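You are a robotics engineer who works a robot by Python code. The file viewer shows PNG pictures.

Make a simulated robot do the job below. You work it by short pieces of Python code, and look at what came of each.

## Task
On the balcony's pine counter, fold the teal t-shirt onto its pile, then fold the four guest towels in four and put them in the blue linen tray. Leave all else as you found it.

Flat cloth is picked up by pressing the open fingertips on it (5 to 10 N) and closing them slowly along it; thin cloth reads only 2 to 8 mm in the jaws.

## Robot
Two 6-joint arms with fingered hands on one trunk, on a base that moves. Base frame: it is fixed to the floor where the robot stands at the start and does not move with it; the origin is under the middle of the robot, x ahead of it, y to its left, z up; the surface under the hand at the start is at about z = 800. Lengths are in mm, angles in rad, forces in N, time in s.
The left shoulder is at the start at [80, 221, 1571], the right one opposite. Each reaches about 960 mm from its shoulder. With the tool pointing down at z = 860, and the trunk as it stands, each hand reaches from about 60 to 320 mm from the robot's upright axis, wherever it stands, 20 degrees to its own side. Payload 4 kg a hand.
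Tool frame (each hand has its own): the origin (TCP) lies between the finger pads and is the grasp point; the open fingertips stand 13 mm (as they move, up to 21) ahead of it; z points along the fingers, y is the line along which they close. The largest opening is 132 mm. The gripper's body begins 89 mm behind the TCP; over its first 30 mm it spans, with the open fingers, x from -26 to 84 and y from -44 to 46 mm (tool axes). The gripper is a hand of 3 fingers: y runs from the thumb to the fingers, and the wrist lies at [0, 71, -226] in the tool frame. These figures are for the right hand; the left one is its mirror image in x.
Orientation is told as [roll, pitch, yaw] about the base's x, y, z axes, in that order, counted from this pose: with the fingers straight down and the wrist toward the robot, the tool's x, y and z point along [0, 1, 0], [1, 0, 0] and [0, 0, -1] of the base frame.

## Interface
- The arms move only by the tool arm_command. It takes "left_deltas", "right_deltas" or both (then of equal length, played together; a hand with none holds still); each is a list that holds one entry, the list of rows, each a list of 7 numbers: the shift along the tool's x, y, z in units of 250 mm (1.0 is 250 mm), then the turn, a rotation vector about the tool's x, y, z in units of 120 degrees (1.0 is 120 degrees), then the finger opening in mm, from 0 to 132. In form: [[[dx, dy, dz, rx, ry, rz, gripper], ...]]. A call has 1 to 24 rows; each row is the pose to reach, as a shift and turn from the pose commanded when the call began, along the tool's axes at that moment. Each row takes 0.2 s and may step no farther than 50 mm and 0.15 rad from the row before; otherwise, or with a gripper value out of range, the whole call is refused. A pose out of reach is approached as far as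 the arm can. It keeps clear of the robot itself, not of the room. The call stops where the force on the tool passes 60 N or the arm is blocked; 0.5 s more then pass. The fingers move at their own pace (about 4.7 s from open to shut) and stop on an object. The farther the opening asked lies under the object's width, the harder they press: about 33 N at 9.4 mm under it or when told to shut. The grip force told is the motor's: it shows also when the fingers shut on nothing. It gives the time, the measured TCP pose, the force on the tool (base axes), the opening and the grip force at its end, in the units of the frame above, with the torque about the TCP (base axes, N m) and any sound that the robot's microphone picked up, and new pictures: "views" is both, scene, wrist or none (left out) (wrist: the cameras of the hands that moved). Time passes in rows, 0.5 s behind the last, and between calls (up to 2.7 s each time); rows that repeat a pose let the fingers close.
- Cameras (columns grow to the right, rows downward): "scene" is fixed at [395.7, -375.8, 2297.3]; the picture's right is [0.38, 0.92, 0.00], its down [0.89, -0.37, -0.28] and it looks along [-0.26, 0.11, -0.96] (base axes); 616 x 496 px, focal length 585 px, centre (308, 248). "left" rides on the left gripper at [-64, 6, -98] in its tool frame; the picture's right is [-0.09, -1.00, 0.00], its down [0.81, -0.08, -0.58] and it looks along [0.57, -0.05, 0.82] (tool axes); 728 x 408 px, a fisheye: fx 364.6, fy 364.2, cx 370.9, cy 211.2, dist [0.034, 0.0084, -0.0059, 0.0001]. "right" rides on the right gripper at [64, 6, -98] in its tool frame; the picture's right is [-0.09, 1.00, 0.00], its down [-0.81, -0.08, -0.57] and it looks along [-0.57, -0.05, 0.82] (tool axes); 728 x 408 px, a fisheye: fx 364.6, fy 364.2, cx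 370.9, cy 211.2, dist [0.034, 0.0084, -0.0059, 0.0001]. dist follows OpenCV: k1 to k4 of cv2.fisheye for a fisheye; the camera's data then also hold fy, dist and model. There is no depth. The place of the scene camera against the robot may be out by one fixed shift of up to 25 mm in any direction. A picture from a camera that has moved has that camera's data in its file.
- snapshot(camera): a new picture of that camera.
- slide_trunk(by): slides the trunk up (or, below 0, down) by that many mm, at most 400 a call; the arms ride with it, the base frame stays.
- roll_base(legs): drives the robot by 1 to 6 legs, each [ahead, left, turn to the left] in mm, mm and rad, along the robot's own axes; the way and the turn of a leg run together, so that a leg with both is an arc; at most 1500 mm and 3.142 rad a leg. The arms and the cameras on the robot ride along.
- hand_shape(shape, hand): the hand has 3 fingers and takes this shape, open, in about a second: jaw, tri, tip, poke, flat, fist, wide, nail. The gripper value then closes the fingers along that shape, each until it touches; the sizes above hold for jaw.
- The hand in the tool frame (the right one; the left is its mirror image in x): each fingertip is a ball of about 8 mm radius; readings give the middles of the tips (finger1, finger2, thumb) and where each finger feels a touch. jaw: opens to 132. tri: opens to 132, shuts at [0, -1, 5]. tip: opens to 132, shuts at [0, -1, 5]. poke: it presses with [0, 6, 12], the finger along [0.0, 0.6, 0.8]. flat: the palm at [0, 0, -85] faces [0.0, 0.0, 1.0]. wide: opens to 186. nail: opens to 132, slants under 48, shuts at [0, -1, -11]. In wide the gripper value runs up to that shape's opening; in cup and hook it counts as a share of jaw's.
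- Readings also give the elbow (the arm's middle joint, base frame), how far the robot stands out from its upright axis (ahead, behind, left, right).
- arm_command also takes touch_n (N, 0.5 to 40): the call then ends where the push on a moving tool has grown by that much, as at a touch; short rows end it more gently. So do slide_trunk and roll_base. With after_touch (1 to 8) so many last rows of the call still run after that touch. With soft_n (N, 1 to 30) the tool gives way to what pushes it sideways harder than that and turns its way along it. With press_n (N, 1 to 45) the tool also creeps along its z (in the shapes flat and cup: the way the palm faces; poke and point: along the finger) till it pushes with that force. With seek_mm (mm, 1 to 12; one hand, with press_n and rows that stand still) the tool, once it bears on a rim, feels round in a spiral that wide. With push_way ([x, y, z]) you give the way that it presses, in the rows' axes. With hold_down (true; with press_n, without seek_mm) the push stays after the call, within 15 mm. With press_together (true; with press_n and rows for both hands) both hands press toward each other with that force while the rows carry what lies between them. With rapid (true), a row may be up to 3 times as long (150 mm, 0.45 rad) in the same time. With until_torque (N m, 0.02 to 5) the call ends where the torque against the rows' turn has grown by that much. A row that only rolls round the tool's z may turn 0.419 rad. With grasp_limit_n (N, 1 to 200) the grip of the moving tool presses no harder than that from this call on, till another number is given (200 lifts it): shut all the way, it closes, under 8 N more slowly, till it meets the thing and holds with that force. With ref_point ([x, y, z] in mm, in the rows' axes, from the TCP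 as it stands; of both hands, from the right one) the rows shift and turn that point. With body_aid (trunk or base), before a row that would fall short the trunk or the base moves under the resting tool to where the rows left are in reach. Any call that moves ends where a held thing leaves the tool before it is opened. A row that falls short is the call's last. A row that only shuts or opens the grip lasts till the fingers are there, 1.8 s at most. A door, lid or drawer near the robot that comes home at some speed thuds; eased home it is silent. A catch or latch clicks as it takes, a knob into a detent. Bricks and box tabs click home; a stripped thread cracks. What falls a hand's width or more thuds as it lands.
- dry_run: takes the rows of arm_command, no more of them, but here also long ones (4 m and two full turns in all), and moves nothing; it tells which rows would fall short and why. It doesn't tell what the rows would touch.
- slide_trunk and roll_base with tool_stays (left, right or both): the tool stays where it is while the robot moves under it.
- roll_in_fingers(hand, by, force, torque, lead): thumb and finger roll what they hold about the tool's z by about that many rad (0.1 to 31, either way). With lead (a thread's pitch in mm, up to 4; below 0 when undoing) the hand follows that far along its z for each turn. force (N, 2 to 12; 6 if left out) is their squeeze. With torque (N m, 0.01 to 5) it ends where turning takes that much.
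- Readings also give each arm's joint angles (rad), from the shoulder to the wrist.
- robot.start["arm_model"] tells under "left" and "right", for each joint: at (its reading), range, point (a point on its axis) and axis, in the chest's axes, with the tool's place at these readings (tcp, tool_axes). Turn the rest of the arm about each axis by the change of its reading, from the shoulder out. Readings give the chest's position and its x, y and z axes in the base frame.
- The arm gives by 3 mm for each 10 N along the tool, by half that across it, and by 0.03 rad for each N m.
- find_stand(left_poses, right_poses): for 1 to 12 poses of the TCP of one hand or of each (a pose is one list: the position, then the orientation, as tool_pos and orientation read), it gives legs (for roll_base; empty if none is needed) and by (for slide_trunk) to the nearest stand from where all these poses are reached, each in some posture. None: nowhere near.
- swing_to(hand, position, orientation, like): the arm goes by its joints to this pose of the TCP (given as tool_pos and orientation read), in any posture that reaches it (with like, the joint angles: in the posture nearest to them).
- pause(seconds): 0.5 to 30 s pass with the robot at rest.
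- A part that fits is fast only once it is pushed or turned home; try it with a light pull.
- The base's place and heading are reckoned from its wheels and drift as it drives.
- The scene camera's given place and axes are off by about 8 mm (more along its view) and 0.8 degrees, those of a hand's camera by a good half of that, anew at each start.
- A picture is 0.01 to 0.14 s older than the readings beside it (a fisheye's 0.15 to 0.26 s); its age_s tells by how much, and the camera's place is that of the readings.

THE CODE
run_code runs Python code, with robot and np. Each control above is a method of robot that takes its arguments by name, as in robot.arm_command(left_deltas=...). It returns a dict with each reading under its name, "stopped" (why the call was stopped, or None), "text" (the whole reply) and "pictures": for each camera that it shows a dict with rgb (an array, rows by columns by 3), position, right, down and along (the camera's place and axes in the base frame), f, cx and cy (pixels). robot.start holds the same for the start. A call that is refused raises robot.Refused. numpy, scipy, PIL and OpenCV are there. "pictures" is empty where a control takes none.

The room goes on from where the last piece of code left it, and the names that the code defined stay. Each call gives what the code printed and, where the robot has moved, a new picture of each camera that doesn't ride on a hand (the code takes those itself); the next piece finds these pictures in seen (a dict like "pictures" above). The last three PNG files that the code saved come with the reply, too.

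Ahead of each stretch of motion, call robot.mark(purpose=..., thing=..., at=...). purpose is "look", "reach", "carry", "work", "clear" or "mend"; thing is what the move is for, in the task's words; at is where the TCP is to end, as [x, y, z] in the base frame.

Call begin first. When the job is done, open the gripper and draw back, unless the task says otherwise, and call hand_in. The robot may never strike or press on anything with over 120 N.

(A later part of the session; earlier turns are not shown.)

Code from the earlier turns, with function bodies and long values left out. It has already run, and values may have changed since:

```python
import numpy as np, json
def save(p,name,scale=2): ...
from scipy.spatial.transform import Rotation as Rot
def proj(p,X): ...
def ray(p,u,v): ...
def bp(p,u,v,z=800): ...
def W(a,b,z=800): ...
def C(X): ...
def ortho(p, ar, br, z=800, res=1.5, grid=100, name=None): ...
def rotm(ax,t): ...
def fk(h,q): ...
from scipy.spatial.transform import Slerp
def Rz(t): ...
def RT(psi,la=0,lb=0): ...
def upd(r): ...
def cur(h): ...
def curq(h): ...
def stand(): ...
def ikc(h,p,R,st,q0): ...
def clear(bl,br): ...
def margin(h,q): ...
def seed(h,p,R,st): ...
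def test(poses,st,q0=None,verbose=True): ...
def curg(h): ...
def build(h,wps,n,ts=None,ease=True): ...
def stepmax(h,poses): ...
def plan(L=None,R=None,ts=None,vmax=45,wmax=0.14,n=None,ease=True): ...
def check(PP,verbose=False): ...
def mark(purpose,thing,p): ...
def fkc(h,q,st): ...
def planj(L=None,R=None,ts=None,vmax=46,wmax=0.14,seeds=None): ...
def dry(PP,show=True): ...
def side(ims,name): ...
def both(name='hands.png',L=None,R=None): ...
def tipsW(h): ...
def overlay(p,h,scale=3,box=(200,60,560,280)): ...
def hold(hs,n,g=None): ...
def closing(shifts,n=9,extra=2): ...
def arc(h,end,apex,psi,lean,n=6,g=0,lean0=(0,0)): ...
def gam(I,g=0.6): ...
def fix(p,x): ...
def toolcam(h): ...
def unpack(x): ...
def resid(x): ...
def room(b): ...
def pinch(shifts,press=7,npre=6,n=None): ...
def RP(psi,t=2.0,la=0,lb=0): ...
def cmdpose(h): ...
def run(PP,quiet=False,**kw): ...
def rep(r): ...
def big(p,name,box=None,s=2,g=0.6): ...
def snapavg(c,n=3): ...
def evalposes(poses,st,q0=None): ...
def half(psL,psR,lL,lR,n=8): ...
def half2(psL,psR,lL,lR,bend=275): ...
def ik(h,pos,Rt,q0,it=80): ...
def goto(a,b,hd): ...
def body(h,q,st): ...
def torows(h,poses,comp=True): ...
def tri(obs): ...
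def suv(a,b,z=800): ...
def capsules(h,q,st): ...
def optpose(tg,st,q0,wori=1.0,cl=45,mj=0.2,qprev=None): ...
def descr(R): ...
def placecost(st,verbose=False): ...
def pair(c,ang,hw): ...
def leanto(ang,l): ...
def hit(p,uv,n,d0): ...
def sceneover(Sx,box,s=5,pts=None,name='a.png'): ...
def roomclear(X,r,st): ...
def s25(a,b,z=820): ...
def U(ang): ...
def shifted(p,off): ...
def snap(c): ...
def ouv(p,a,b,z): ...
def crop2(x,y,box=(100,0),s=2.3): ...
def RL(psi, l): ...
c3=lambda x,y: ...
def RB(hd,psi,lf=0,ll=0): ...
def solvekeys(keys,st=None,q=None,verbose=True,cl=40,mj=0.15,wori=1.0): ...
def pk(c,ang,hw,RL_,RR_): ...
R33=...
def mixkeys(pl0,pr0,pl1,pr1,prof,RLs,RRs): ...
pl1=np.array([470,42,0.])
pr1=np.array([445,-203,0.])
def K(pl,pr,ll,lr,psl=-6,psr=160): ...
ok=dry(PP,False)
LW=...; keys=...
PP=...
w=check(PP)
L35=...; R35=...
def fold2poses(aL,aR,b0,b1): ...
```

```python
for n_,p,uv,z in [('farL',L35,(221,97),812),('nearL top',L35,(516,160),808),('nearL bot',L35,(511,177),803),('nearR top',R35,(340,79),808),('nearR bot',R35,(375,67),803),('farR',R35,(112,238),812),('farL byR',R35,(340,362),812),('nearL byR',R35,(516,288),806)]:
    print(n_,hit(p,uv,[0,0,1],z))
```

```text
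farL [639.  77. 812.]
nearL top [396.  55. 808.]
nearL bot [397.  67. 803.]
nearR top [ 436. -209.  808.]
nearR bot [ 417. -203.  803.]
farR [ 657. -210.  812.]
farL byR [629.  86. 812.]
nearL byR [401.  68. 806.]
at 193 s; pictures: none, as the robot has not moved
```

```python
OFF=np.array([4.,-6,0])
mark('reach','white guest towel',[421,43,815])
r=upd(robot.roll_base(legs=[goto(150,-70,-12)])); rep(r); print(stand())
PP=planj(L=[([607,49,870],RT(91),38)],R=[([421,43,870],RT(-89),38)],seeds={'right':[[-0.8,0,0,1.6,0.7,-1.2,2]]},wmax=0.24)
w=check(PP); ok=dry(PP,False)
```

```text
t=195.1 stopped=None
  l p=[658.  -23.9 899.8] psi=-7 z=[ 0.56 -0.13 -0.82] F=[-1.1 -1.4  0.3] w=36.9 gf=0.1
  r p=[ 620.2 -279.2  899.3] psi=147 z=[ 0.02  0.17 -0.98] F=[-0.  -0.2  0.1] w=36.3 gf=0.0 
(np.float64(160.32410476661855), np.float64(-72.12129665211464), np.float64(-12.053636872754943), np.float64(1585.9))
left path [(659, -17, 898), (659, 0, 892), (654, 20, 885), (641, 38, 876), (626, 48, 871), (614, 50, 869)] minz 869
right path [(630, -231, 903), (652, -135, 928), (673, -60, 964), (662, -29, 959), (591, -9, 910), (492, 20, 876)] minz 870
rows 25 {'e': 0.29, 'clr': -23.28, 'm': 0.5, 'L': 252.0, 'B': 276.0, 'W': 342.0, 'Z': 140.0, 'dq': 0.23} {'left': array([ 0.2, -0.1,  1.5,  0.7, -1.4,  1.5]), 'right': array([-1.1, -0. ,  1.4,  0.6, -0.9,  2.2])}
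at 195 s; pictures: scene
```

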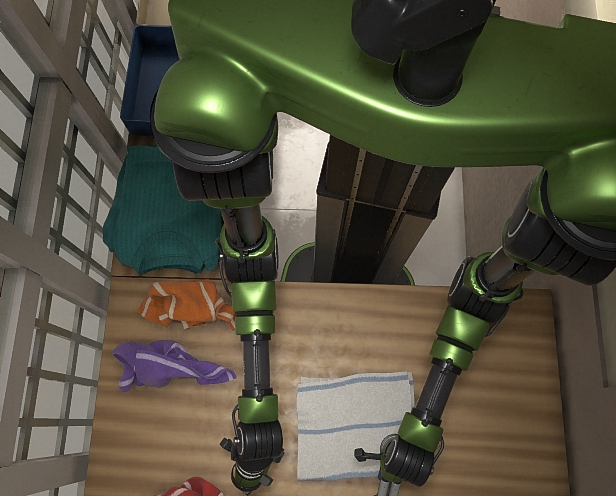

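```python
def planh(L=None,R=None,via=None,wmax=0.24,vmax=46,seeds=None):
    import io,contextlib
    with contextlib.redirect_stdout(io.StringIO()) as f: PP=planj(L=L,R=R,wmax=wmax,vmax=200,seeds=seeds)
    if 'unreachable' in f.getvalue(): print(f.getvalue())
    n=len(next(iter(PP.values())))
    need=max(int(np.ceil(1.4*np.linalg.norm(PP[h][-1][0]-cur(h)[0])/vmax)) for h in PP)
    if need>n:
        for h in PP:
            u0=np.arange(n+1)/n; u=np.arange(1,need+1)/need
            rr=Slerp(u0,Rot.from_matrix(np.array([cur(h)[1]]+[x[1] for x in PP[h]])))(u).as_matrix(); PP[h]=[(PP[h][-1][0],rr[i],PP[h][-1][2]) for i in range(need)]
        n=need
    for h in PP:
        pts=[(v,None,0) for v in (via or {}).get(h,[])]+[(PP[h][-1][0],None,0)]
        pp=build(h,pts,n); PP[h]=[(pp[i][0],PP[h][i][1],PP[h][i][2]) for i in range(n)]
    return PP
PP=planh(L=[([607,49,870],RT(91),38)],R=[([421,43,870],RT(-89),38)],seeds={'right':[[-0.8,0,0,1.6,0.7,-1.2,2]]},via={'right':[[510,-140,895]]},wmax=0.255)
w=check(PP); ok=dry(PP,False)
if ok and w['clr']>15 and w['e']<1:
    r=run(PP,rapid=True); L36,R36=both()
    side([gam(ortho(L36,(520,700),(-40,140),z=806,res=0.3,grid=50),0.8),gam(ortho(R36,(340,520),(-40,140),z=806,res=0.3,grid=50),0.8)],'b.png')
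```

```text
rows 23 {'e': 0.3, 'clr': 54.41, 'm': 0.5, 'L': 249.0, 'B': 279.0, 'W': 267.0, 'Z': 91.0, 'dq': 0.42} {'left': array([ 0.2, -0.1,  1.5,  0.7, -1.4,  1.5]), 'right': array([-1.1, -0. ,  1.4,  0.6, -0.9,  2.2])}
t=200.2 stopped=None
  l p=[606.3  48.8 870.7] psi=91 z=[ 0.  0. -1.] F=[-0.1 -0.2  0.4] w=38.4 gf=0.0
  r p=[420.9  43.2 870.3] psi=-89 z=[ 0. -0. -1.] F=[-0.3 -0.3  0.3] w=37.8 gf=0.0
at 200 s; pictures: scene, hands.png, b.png
```

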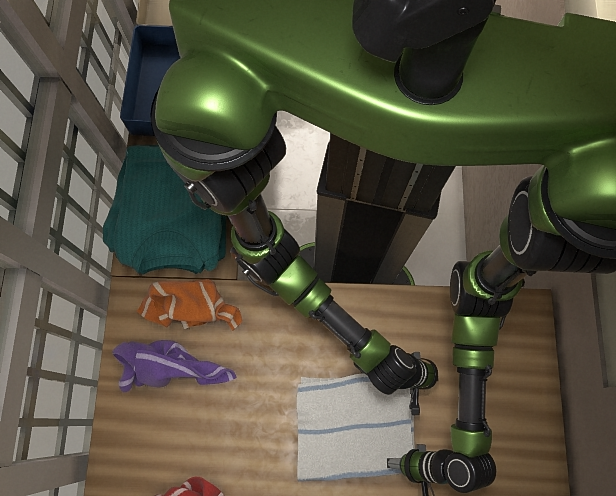

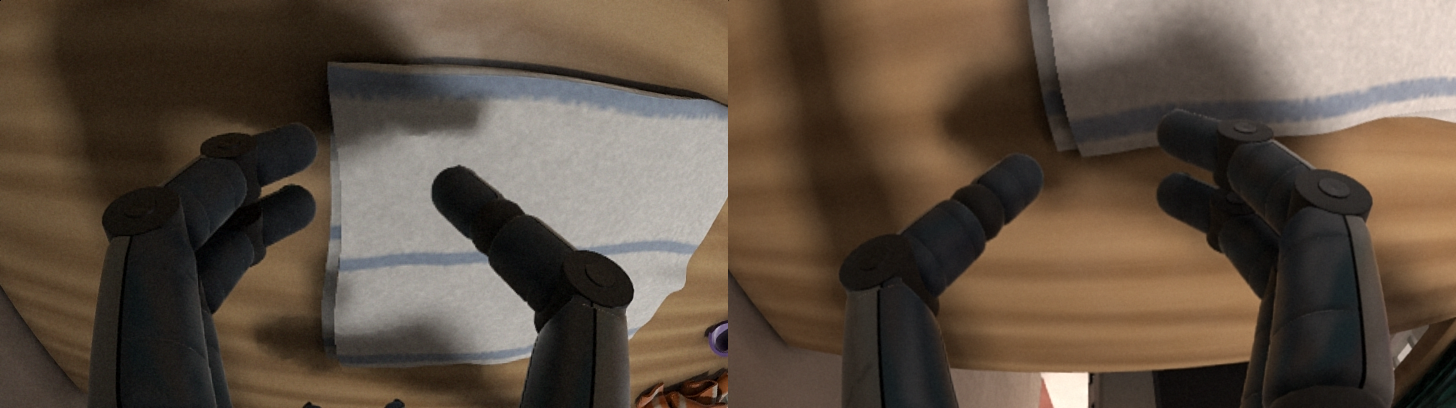

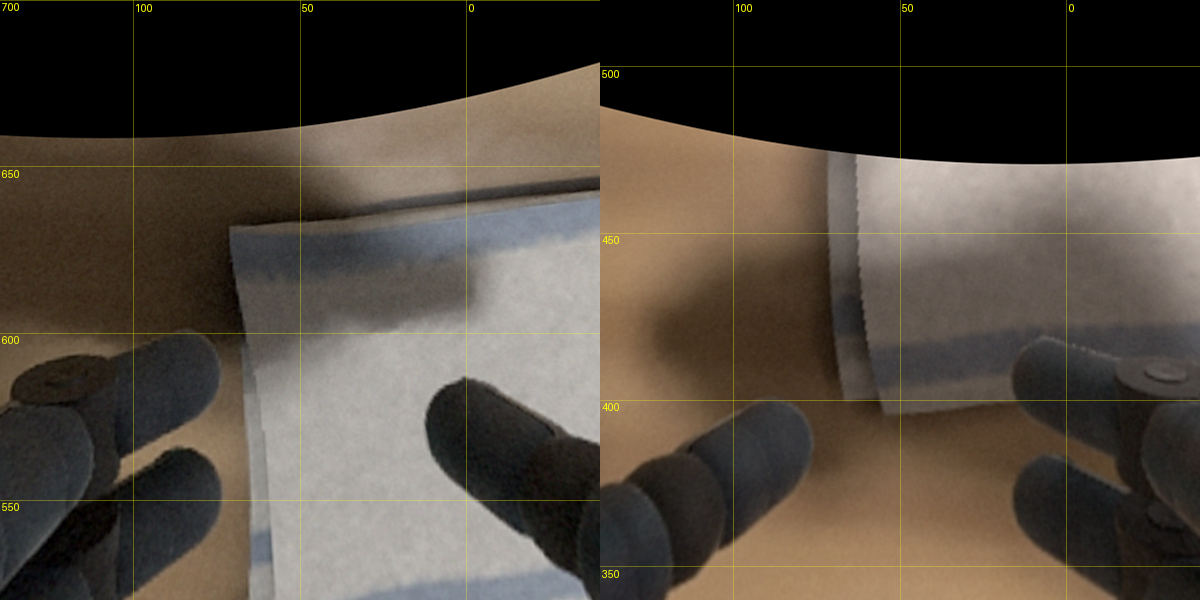

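```python
PP=plan(L=[([606,46,823],RP(92,-3.5),38)],R=[([424,47,823],RP(-91,5.5),38)],vmax=20)
w=check(PP)
if dry(PP,False):
    r=run(PP)
    r=pinch({'left':(0,0),'right':(0,0)},npre=5); L37,R37=both()
```

```text
rows 4 {'e': 0.23, 'clr': 43.28, 'm': 0.65, 'L': 248.0, 'B': 280.0, 'W': 342.0, 'Z': 94.0, 'dq': 0.08} {'left': array([ 0.2, -0.1,  1.2,  0.8, -1.3,  1.3]), 'right': array([-1.1,  0.1,  1.1,  0.5, -0.8,  2.2])}
t=201.9 stopped=None
  l p=[605.6  46.1 823. ] psi=92 z=[ 0.   -0.06 -1.  ] F=[ 0.1 -0.7  0.3] w=38.4 gf=0.1
  r p=[423.4  47.5 823.3] psi=-91 z=[ 0.   -0.09 -1.  ] F=[ 0.2 -0.5  0.9] w=37.8 gf=0.1 
t=207.9 stopped=None
  l p=[605.6  44.6 815.9] psi=92 z=[ 0.   -0.06 -1.  ] F=[-1.   0.2  6.3] w=10.2 gf=33.2
  r p=[424.4  46.9 817. ] psi=-91 z=[ 0.  -0.1 -1. ] F=[ 1.2 -2.2  6.9] w=13.2 gf=32.7
at 208 s; pictures: scene, hands.png
```

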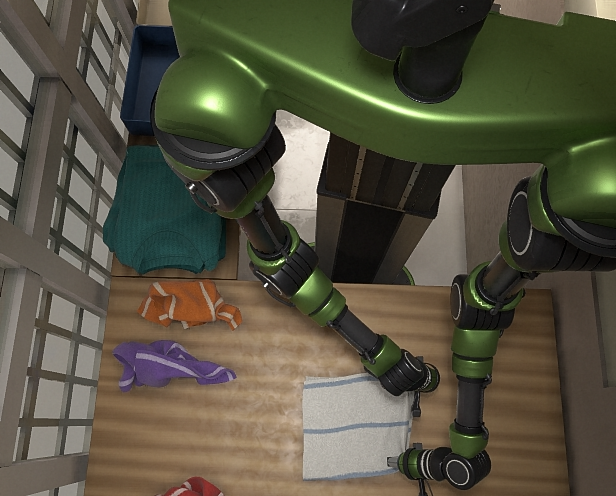

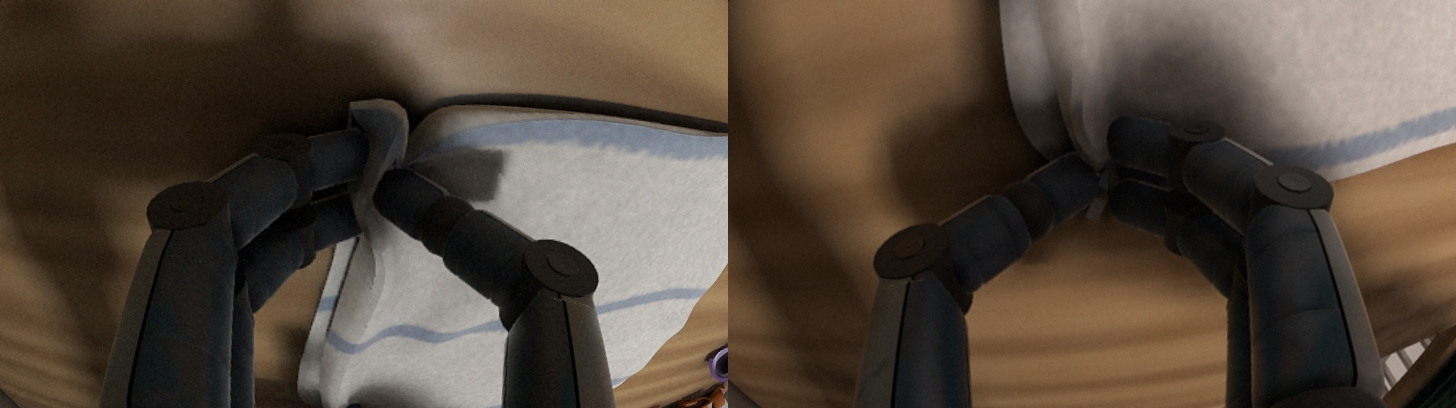

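```python
L37=snapavg('left',5); R37=snapavg('right',5)
side([big(L37,None,(250,60,520,408),2.6,0.55),big(R37,None,(240,0,510,300),3,0.55)],'a.png')
print(r['left_fingertips'],r['right_fingertips'])
gam(ortho(snapavg('scene'),(350,700),(-260,150),z=806,res=0.4,grid=50),0.8).save('b.png')
```

```text
[[-12.6, 8.9, 2.6], [13.2, 7.7, 3.0], [0.0, -8.4, 1.4]] [[11.6, 9.9, 2.6], [-11.9, 10.3, 3.6], [0.2, -7.9, 0.0]]
at 208 s; pictures: a.png, b.png
```

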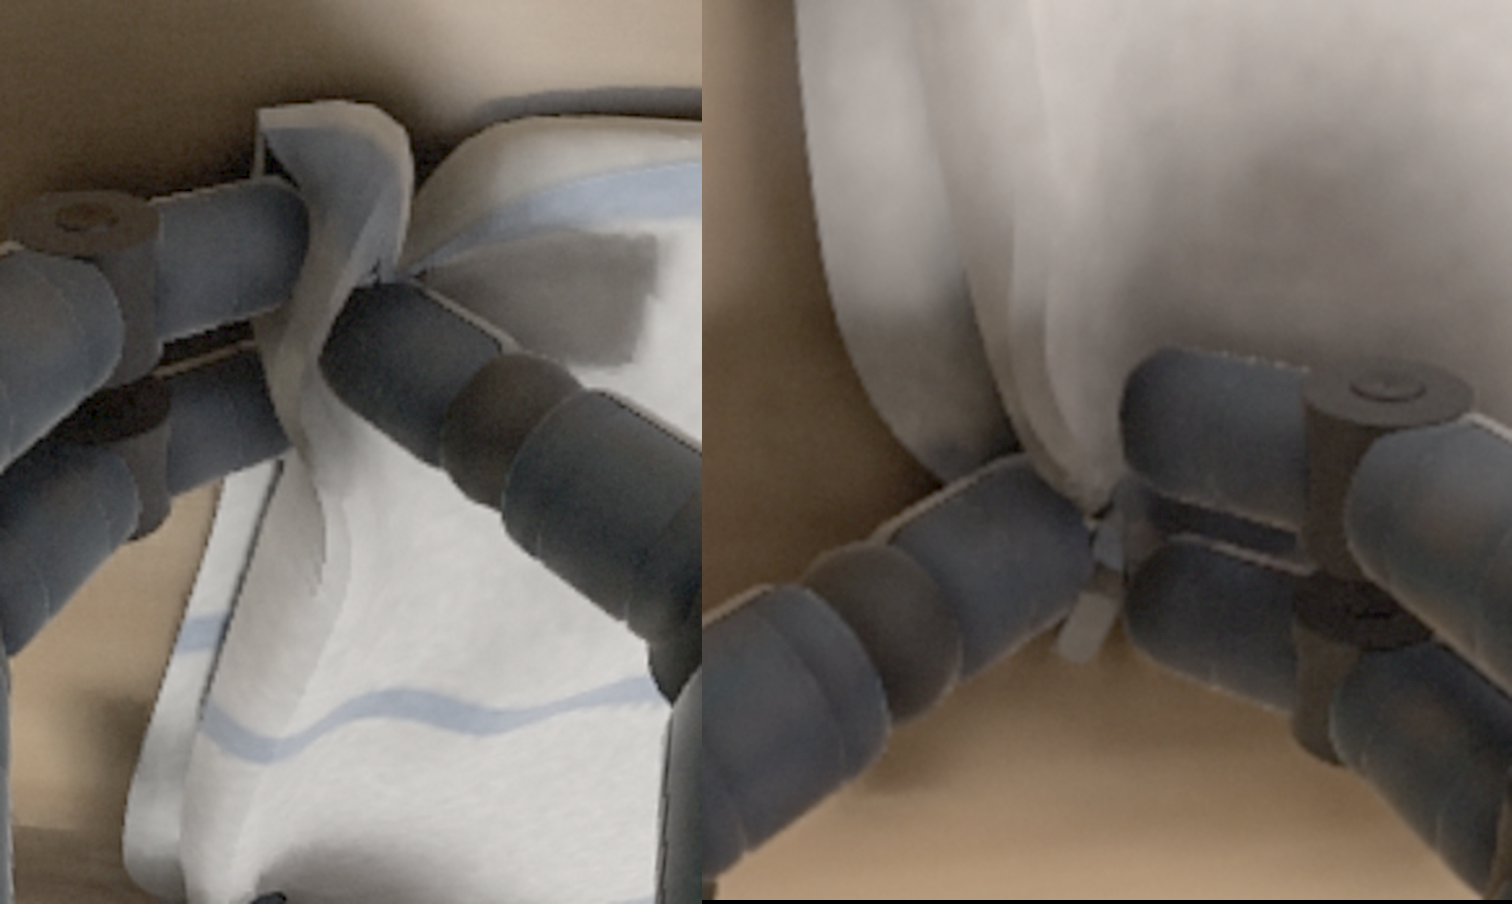

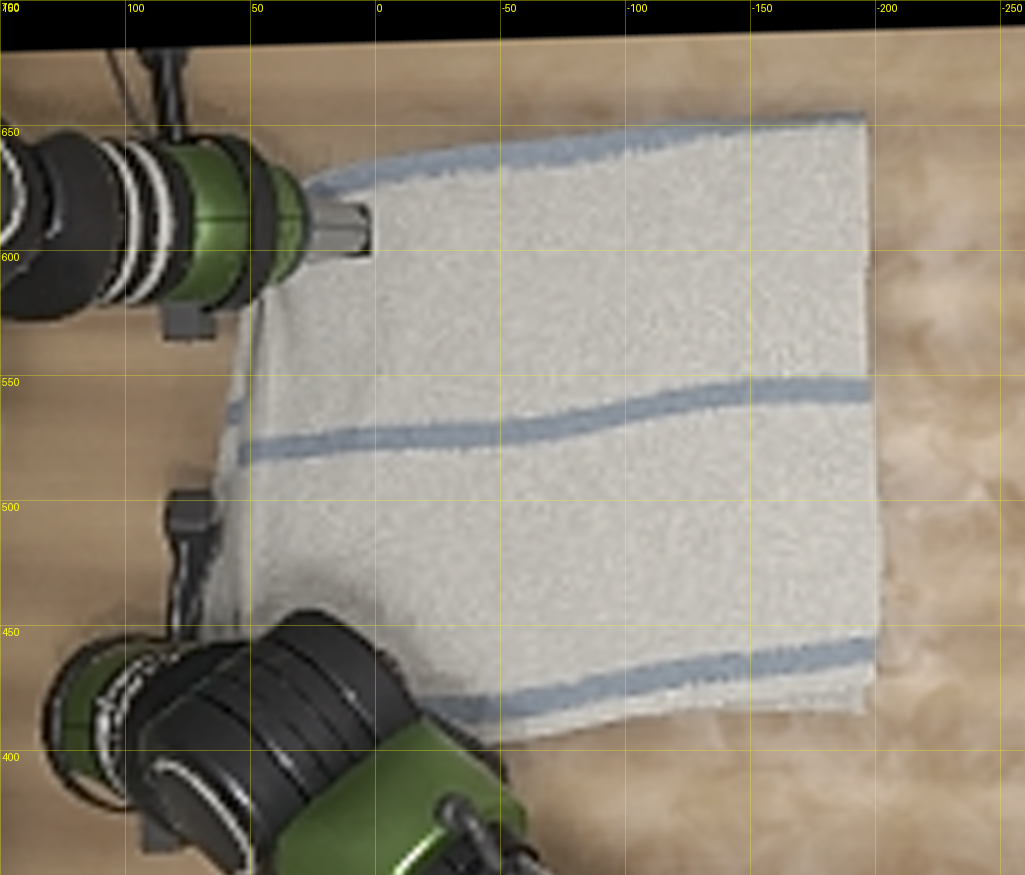

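```python
mark('work','white guest towel',[440,-170,835])
PP=plan(L=[([607,36,862],RT(92,0,0),0)],R=[([426,38,862],RT(-90,0,0),0)],n=5)
r=run(PP); L38=snapavg('left'); R38=snapavg('right')
side([big(L38,None,(200,40,560,408),2.2,0.6),big(R38,None,(200,0,560,300),2.2,0.6)],'a.png')
```

```text
t=209.9 stopped=None
  l p=[606.7  36.5 861.4] psi=92 z=[-0. -0. -1.] F=[-0.2  0.  -0.6] w=10.2 gf=33.1
  r p=[425.6  37.1 861.1] psi=-90 z=[ 0.  0. -1.] F=[ 0.5  0.1 -0.3] w=12.3 gf=32.8
at 210 s; pictures: scene, a.png
```

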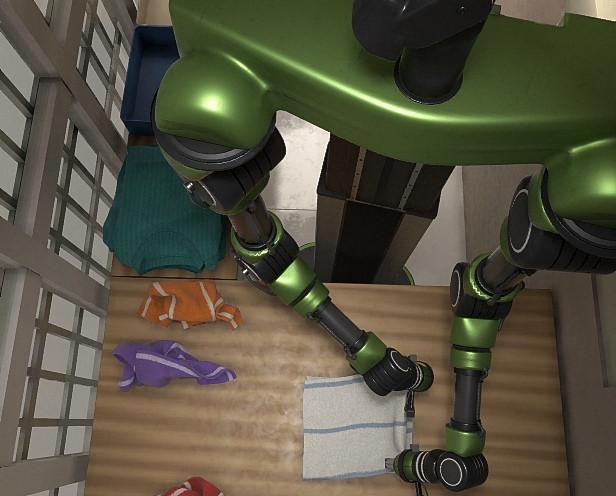

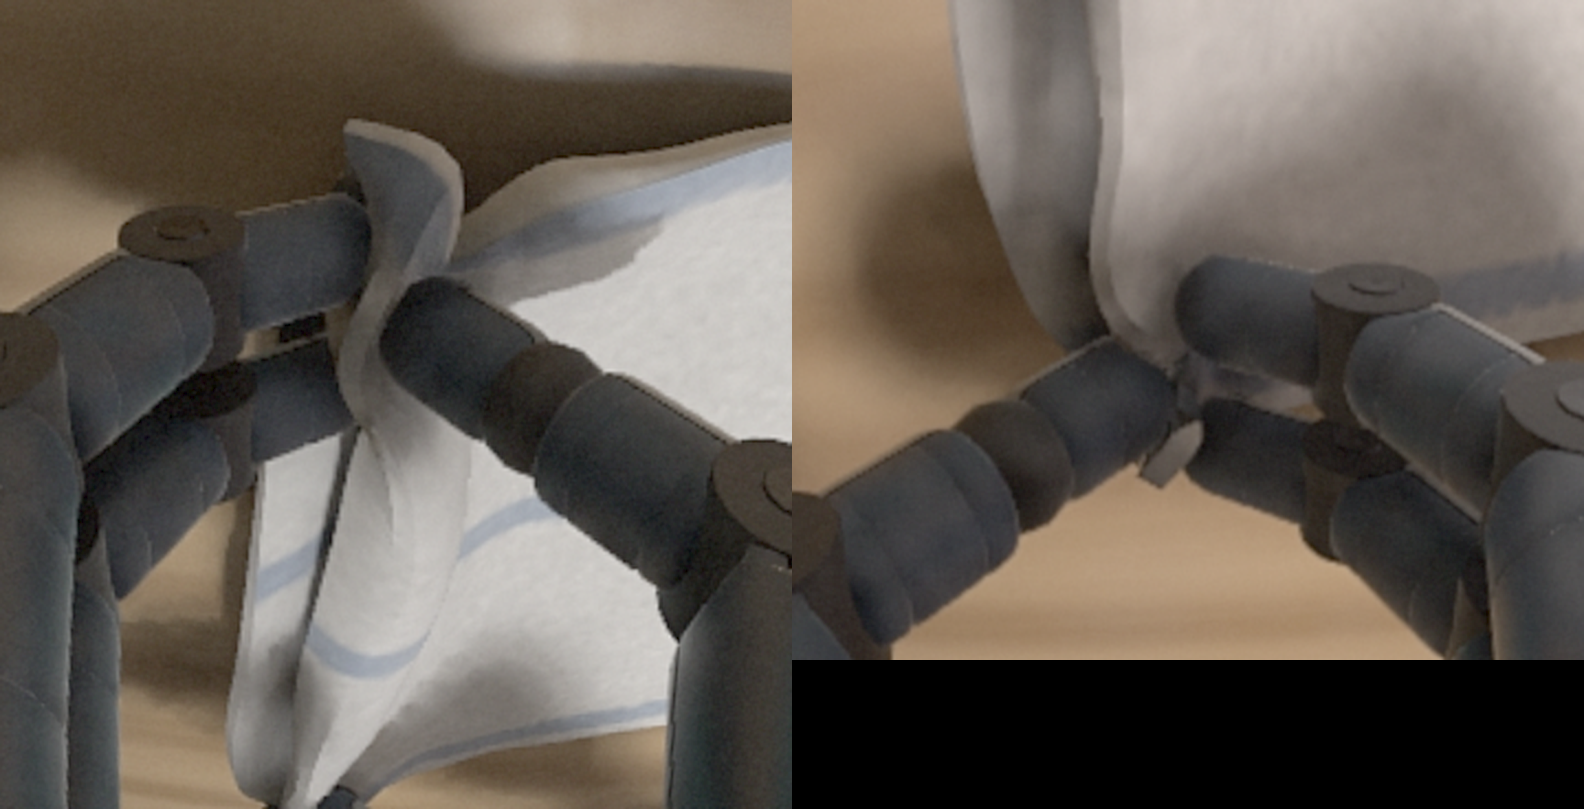

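```python
keys=[{'left':([607+20*s,b,z],RT(92+2*s,0,-14*s)),'right':([426+23*s,b,z],RT(-90+4*s,0,-28*s))} for b,z,s in [(-14,886,.25),(-61,895,.5),(-106,883,.72),(-139,853,.92),(-151,834,1)]]
LW,qe=solvekeys(keys,cl=35)
PP=plan(L=LW['left'],R=LW['right'],ts=[56,104,151,196,219],n=15); w=check(PP)
if dry(PP,False):
    r=run(PP); L39,R39=both()
    gam(ortho(snapavg('scene'),(350,700),(-260,50),z=810,res=0.4,grid=50),0.8).save('b.png')
```

```text
0 [('l', [612, -14, 886], (92, 0, -3), [-0.0, -0.1, 1.5, 0.6, -1.3, 1.7]), ('r', [432, -14, 886], (-89, 0, -7), [-0.9, -0.1, 1.5, 0.8, -1.0, 1.9])] 52
0 [('l', [617, -61, 895], (93, 0, -7), [-0.2, -0.0, 1.5, 0.5, -1.2, 1.9]), ('r', [437, -61, 895], (-88, 0, -14), [-0.7, -0.2, 1.6, 1.0, -1.1, 1.6])] 52
0 [('l', [621, -106, 883], (93, 0, -10), [-0.3, 0.1, 1.3, 0.5, -1.1, 2.0]), ('r', [443, -106, 883], (-87, 0, -20), [-0.4, -0.2, 1.5, 1.1, -1.3, 1.4])] 52
0 [('l', [625, -139, 853], (94, 0, -13), [-0.4, 0.2, 1.1, 0.4, -1.0, 2.1]), ('r', [447, -139, 853], (-86, 0, -26), [-0.2, -0.2, 1.3, 1.2, -1.4, 1.1])] 52
0 [('l', [627, -151, 834], (94, 0, -14), [-0.5, 0.2, 1.0, 0.4, -0.9, 2.1]), ('r', [449, -151, 834], (-86, 0, -28), [-0.2, -0.1, 1.2, 1.2, -1.5, 1.0])] 53
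rows 15 {'e': 0.29, 'clr': 52.05, 'm': 0.54, 'L': 252.0, 'B': 260.0, 'W': 321.0, 'Z': 93.0, 'dq': 0.11} {'left': array([-0.5,  0.2,  1. ,  0.4, -0.9,  2.1]), 'right': array([-0.2, -0.1,  1.2,  1.2, -1.5,  1. ])}
t=213.6 stopped=None
  l p=[ 626.1 -151.   834.4] psi=94 z=[ 0.    0.24 -0.97] F=[-0.5  0.8  1. ] w=9.6 gf=33.4
  r p=[ 449.2 -151.5  835. ] psi=-85 z=[-0.01  0.47 -0.88] F=[0.2 0.8 0.6] w=10.5 gf=33.6
at 214 s; pictures: scene, hands.png, b.png
```

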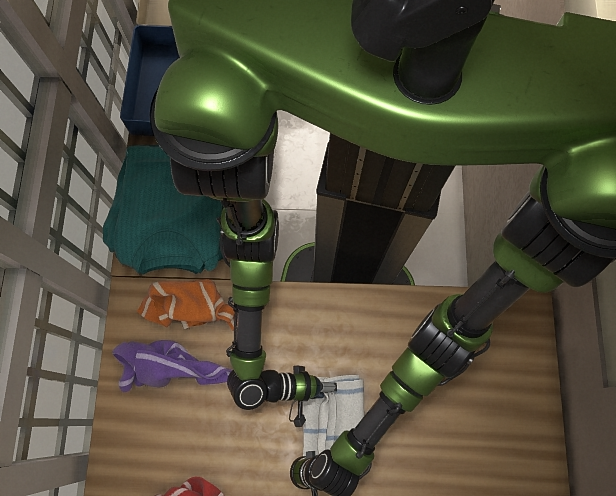

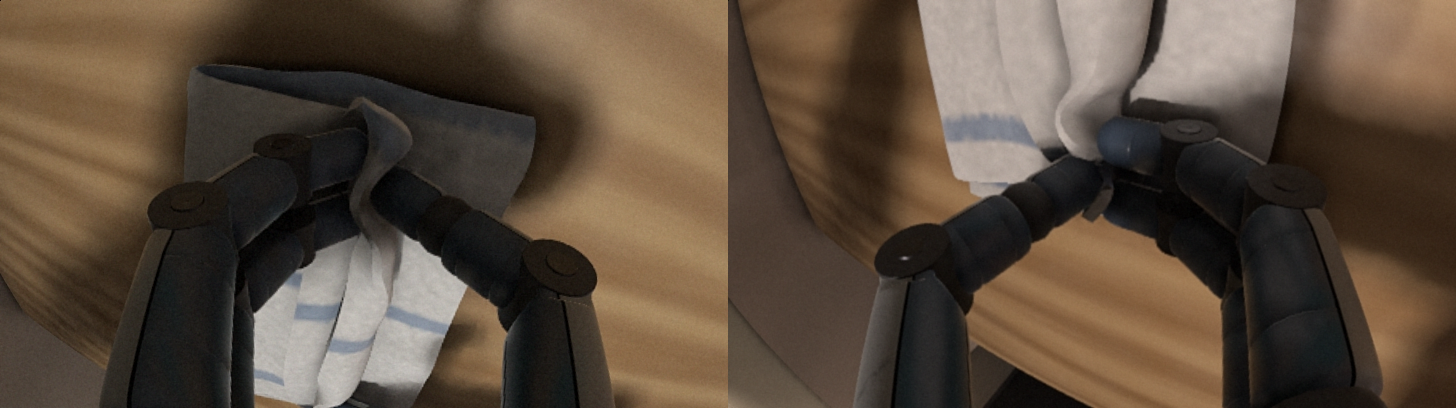

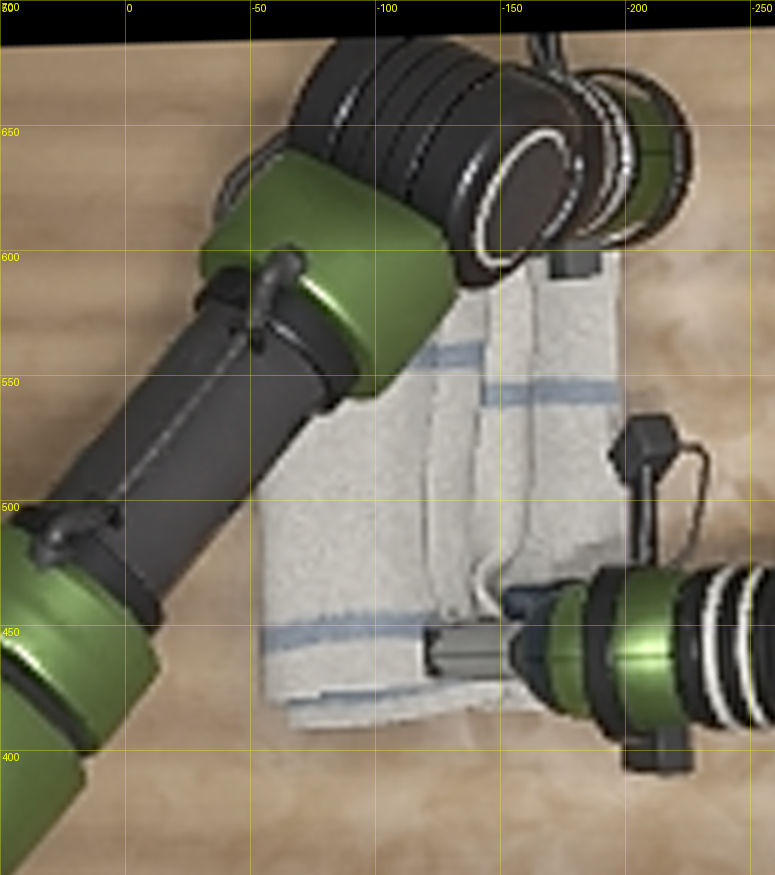

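```python
pl,Rl=cur('left'); pr,Rr=cur('right')
PP=plan(L=[([628,-163,832],RT(94,0,-20),0),([628,-172,835],RT(94,0,-20),40)],R=[([450,-163,833],Rr,0),([450,-172,838],Rr,40)],ts=[3,10],n=10,ease=False)
w=check(PP)
if dry(PP,False):
    r=run(PP); L40,R40=both()
```

```text
rows 10 {'e': 0.06, 'clr': 49.46, 'm': 0.47, 'L': 252.0, 'B': 259.0, 'W': 302.0, 'Z': 91.0, 'dq': 0.05} {'left': array([-0.5,  0.4,  0.8,  0.3, -0.9,  2.2]), 'right': array([-0.1, -0.1,  1.2,  1.1, -1.5,  1. ])}
t=216.3 stopped=None
  l p=[ 629.  -172.7  834.3] psi=94 z=[-0.    0.35 -0.94] F=[-0.4  0.7  0.2] w=32.1 gf=1.6
  r p=[ 449.7 -172.5  836.7] psi=-85 z=[-0.01  0.47 -0.88] F=[-0.1  0.9 -0.5] w=39.9 gf=0.0
at 216 s; pictures: scene, hands.png
```

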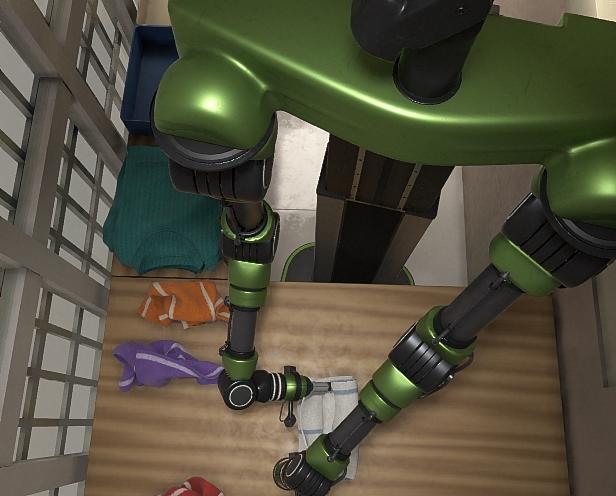

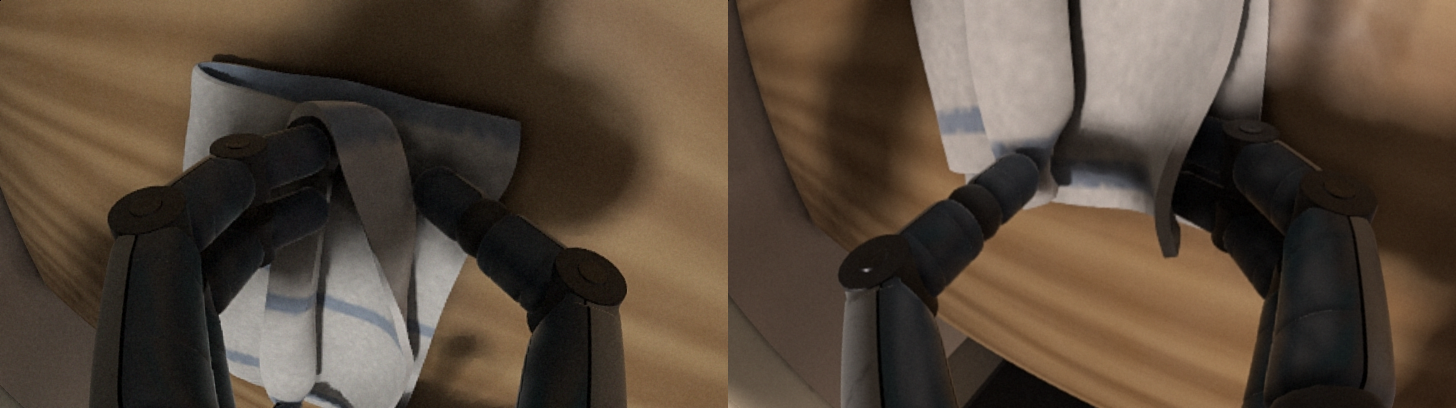

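```python
L40=snapavg('left',4); R40=snapavg('right',4)
side([big(L40,None,(170,40,540,408),2.1,0.55),big(R40,None,(170,0,560,300),2.1,0.55)],'a.png')
gam(ortho(snapavg('scene'),(350,700),(-260,50),z=815,res=0.35,grid=50),0.8).save('b.png')
print(r['text'])
```

```text
time_s: 216.3
left_tool_pos: [503.6, -414.5, 834.3]
left_orientation: [-0.023, -0.354, 1.223]
left_force: [-0.1, 0.8, 0.2]
left_moment: [-0.11, 0.02, -0.01]
left_grip_width: 32.1
left_finger_force: 1.6
left_shape: jaw
left_fingertips: [[-12.0, 22.2, 3.9], [12.2, 22.0, 3.5], [0.0, -22.0, 3.3]]
left_joint angles: [-0.532, 0.365, 0.0, 0.771, 0.286, -0.89, 2.218]
left_elbow: [377.0, -154.0, 1247.0]
right_tool_pos: [340.1, -341.1, 836.7]
right_orientation: [0.031, 0.489, -1.911]
right_force: [0.3, 0.8, -0.5]
right_moment: [-0.08, -0.01, -0.02]
right_grip_width: 39.9
right_finger_force: 0.0
right_shape: jaw
right_fingertips: [[11.7, 27.8, 4.8], [-12.2, 28.3, 4.4], [0.1, -28.3, 4.4]]
right_joint angles: [-0.073, -0.124, 0.0, 1.162, 1.147, -1.531, 0.981]
right_elbow: [42.0, -351.0, 1207.0]
left joints allow a turn about the tool's z of: [0.524, -0.524]
right joints allow a turn about the tool's z of: [1.571, -4.363]
trunk travel left (down, up): [-836.0, 4.0]
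robot x, y, heading: [112.7, -127.6, -0.631]
stands out: [580.0, 290.0, 320.0, 300.0]
chest position: [115.4, -131.3, 1585.9]
chest axes: [[0.8094, -0.5872, -0.0009], [0.5872, 0.8094, 0.0003], [0.0006, -0.0007, 1.0]]
at 216 s; pictures: a.png, b.png
```

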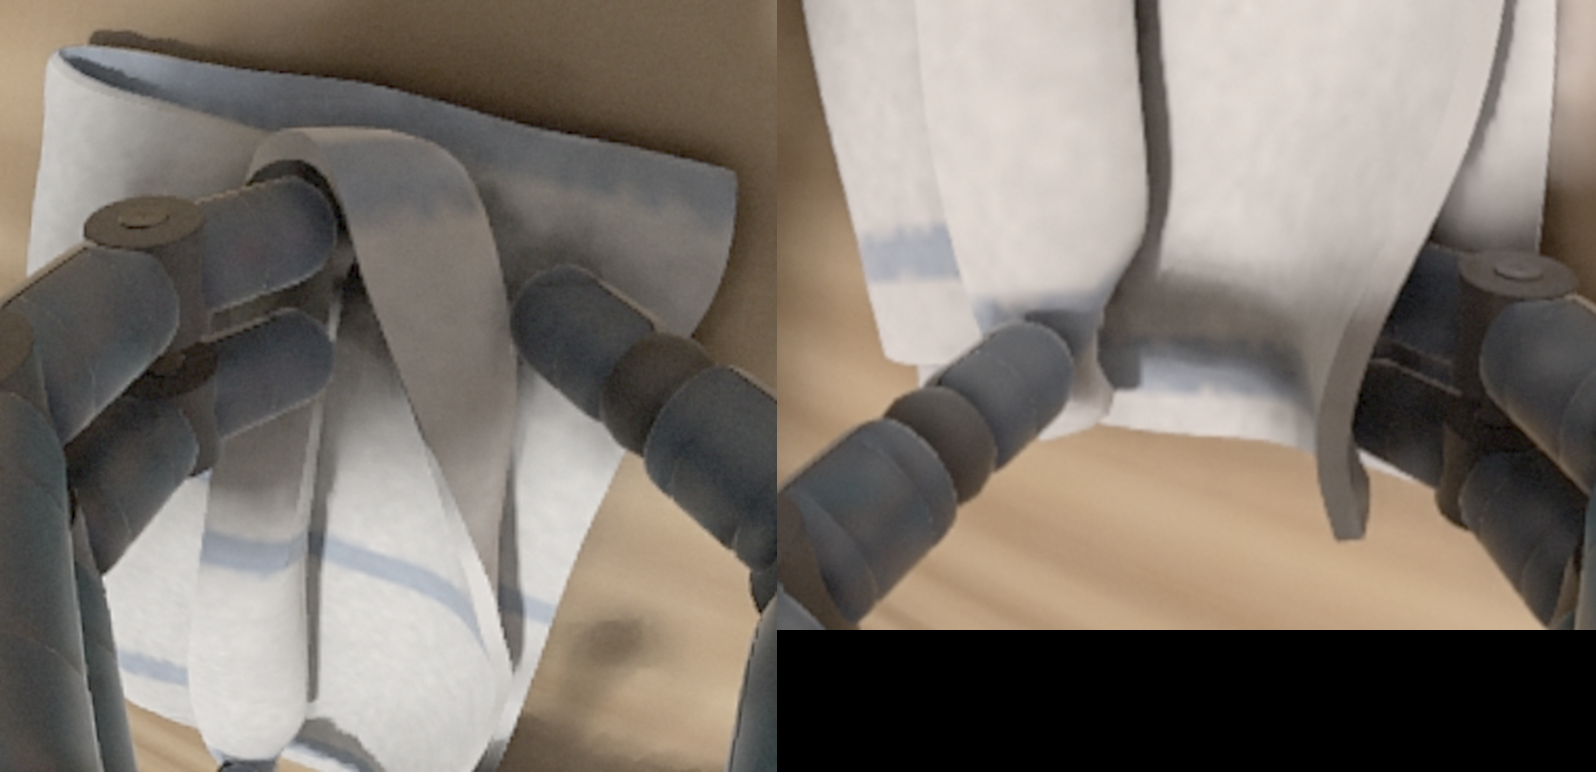

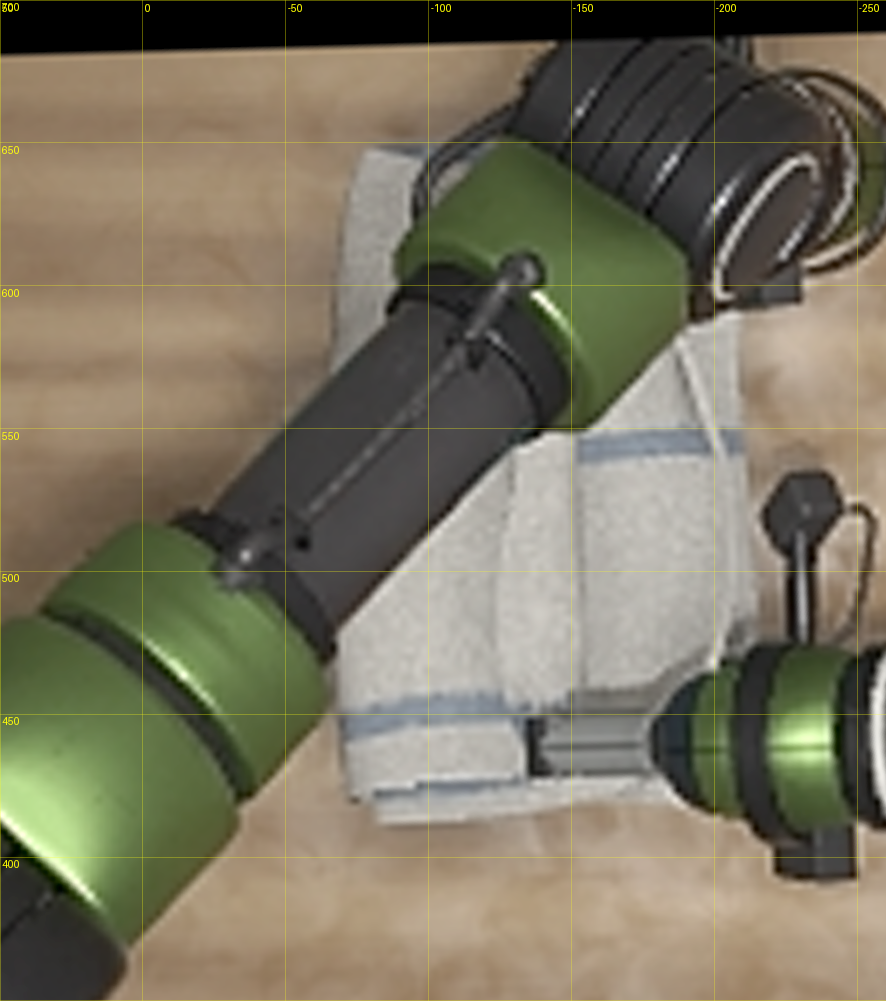

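```python
mark('clear','white guest towel',[450,-215,900])
PP=plan(L=[([628,-190,836],RT(94,0,-8),40),([628,-222,842],RT(94,0,0),40),([635,-225,900],RT(94,0,4),40)],R=[([450,-190,838],RT(-86,0,-16),40),([450,-218,846],RT(-86,0,-6),40),([452,-215,895],RT(-86,0,-4),40)],ts=[3,7,11],n=11,ease=False)
w=check(PP)
if dry(PP,False):
    r=run(PP); L41,R41=both()
    gam(ortho(snapavg('scene'),(350,700),(-260,50),z=812,res=0.35,grid=50),0.8).save('b.png')
```

```text
rows 11 {'e': 0.27, 'clr': 49.32, 'm': 0.51, 'L': 253.0, 'B': 252.0, 'W': 308.0, 'Z': 99.0, 'dq': 0.09} {'left': array([-0.4,  0.2,  1.2,  0.7, -0.9,  2. ]), 'right': array([-0.2, -0.3,  1.7,  0.8, -1.5,  1.4])}
t=219.1 stopped=None
  l p=[ 634.7 -224.6  900.7] psi=94 z=[ 0.   -0.07 -1.  ] F=[-0.6 -0.5  0. ] w=39.6 gf=0.0
  r p=[ 451.8 -214.8  895.3] psi=-86 z=[ 0.01  0.07 -1.  ] F=[ 0.   0.4 -0.4] w=39.3 gf=0.0
at 219 s; pictures: scene, hands.png, b.png
```

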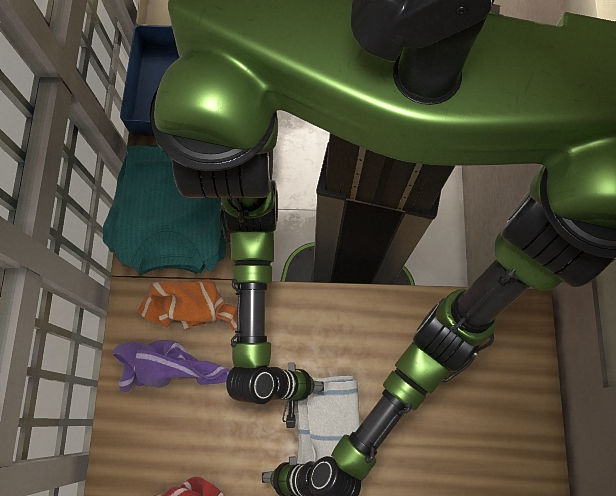

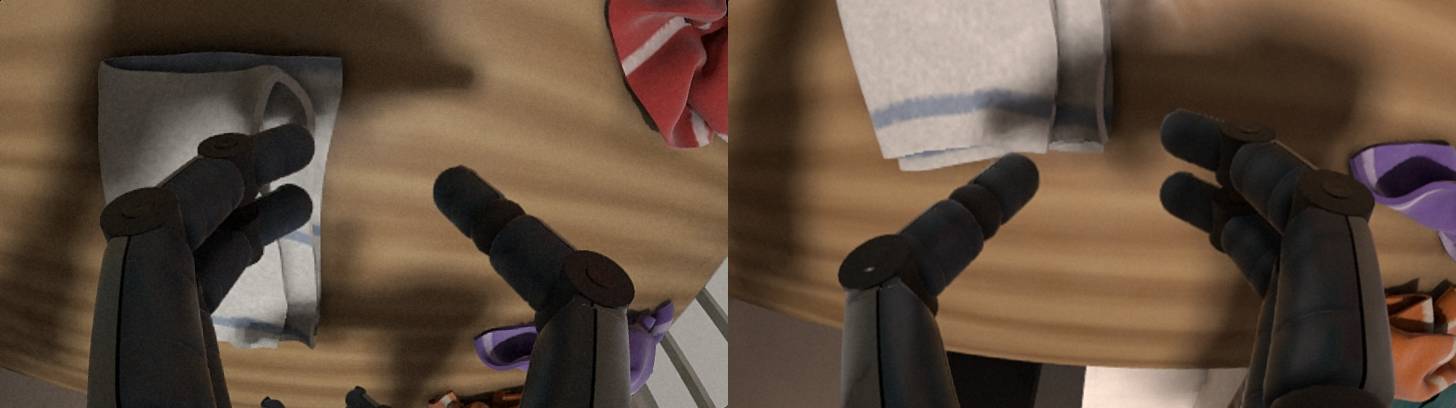

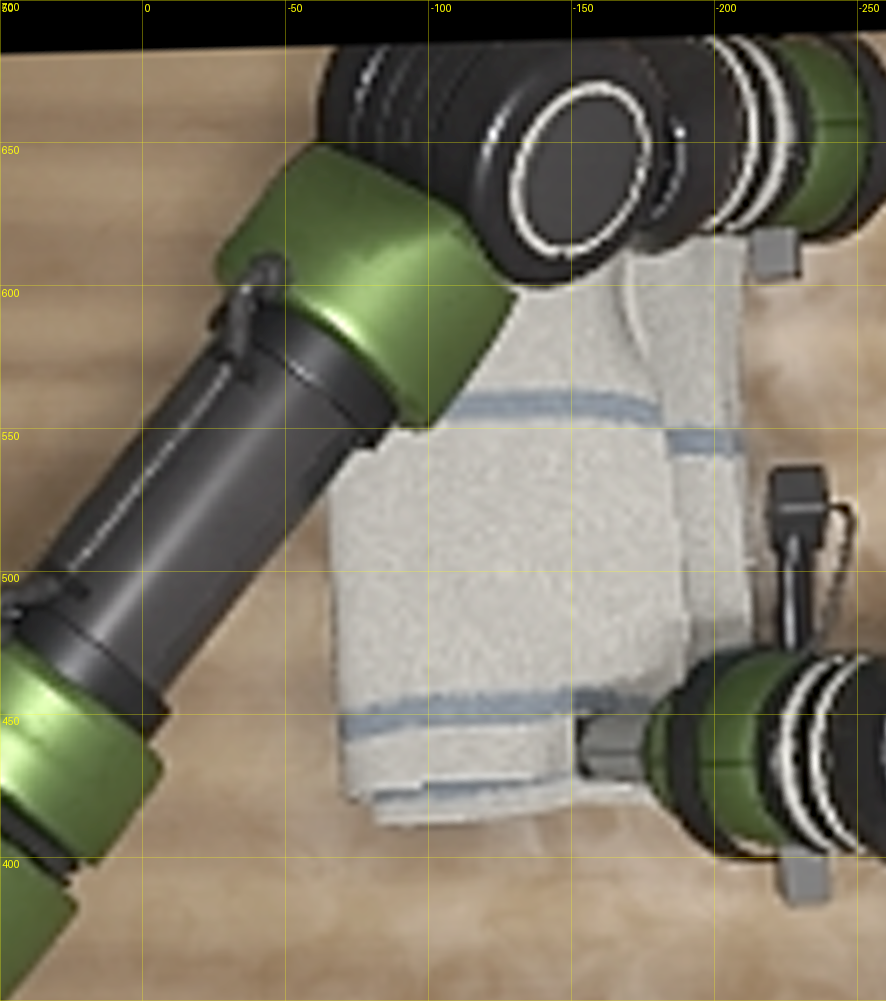

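```python
mark('reach','white guest towel',[530,-86,820])
PP=plan(L=[([650,-60,965],RT(75,-10,0),40),([620,110,1000],RT(50,-22,0),40)],R=[([465,-175,897],RT(-87,0,0),38),([528,-88,880],RP(-88,10),38)],ts=[1,2],n=13)
w=check(PP)
if dry(PP,False) and w['clr']>20:
    r=run(PP); R42=snapavg('right'); both(R=R42)
    side([gam(ortho(snapavg('scene'),(380,700),(-260,0),z=812,res=0.4,grid=50),0.8),gam(ortho(R42,(380,700),(-260,0),z=812,res=0.4,grid=50),0.8)],'b.png')
```

```text
rows 13 {'e': 0.2, 'clr': 59.12, 'm': 0.14, 'L': 214.0, 'B': 248.0, 'W': 331.0, 'Z': 150.0, 'dq': 0.14} {'left': array([ 0.3, -0.2,  1.9,  0.5, -1.9,  0.8]), 'right': array([-0.7,  0.1,  1.3,  0.5, -1.2,  1.9])}
t=222.3 stopped=None
  l p=[619.2 110.  999.9] psi=52 z=[ 0.37 -0.   -0.93] F=[-0.6 -1.   0.5] w=39.6 gf=0.0
  r p=[527.6 -86.8 879.8] psi=-88 z=[ 0.   -0.17 -0.98] F=[ 0.3 -0.1  0.3] w=37.5 gf=0.2
at 222 s; pictures: scene, hands.png, b.png
```

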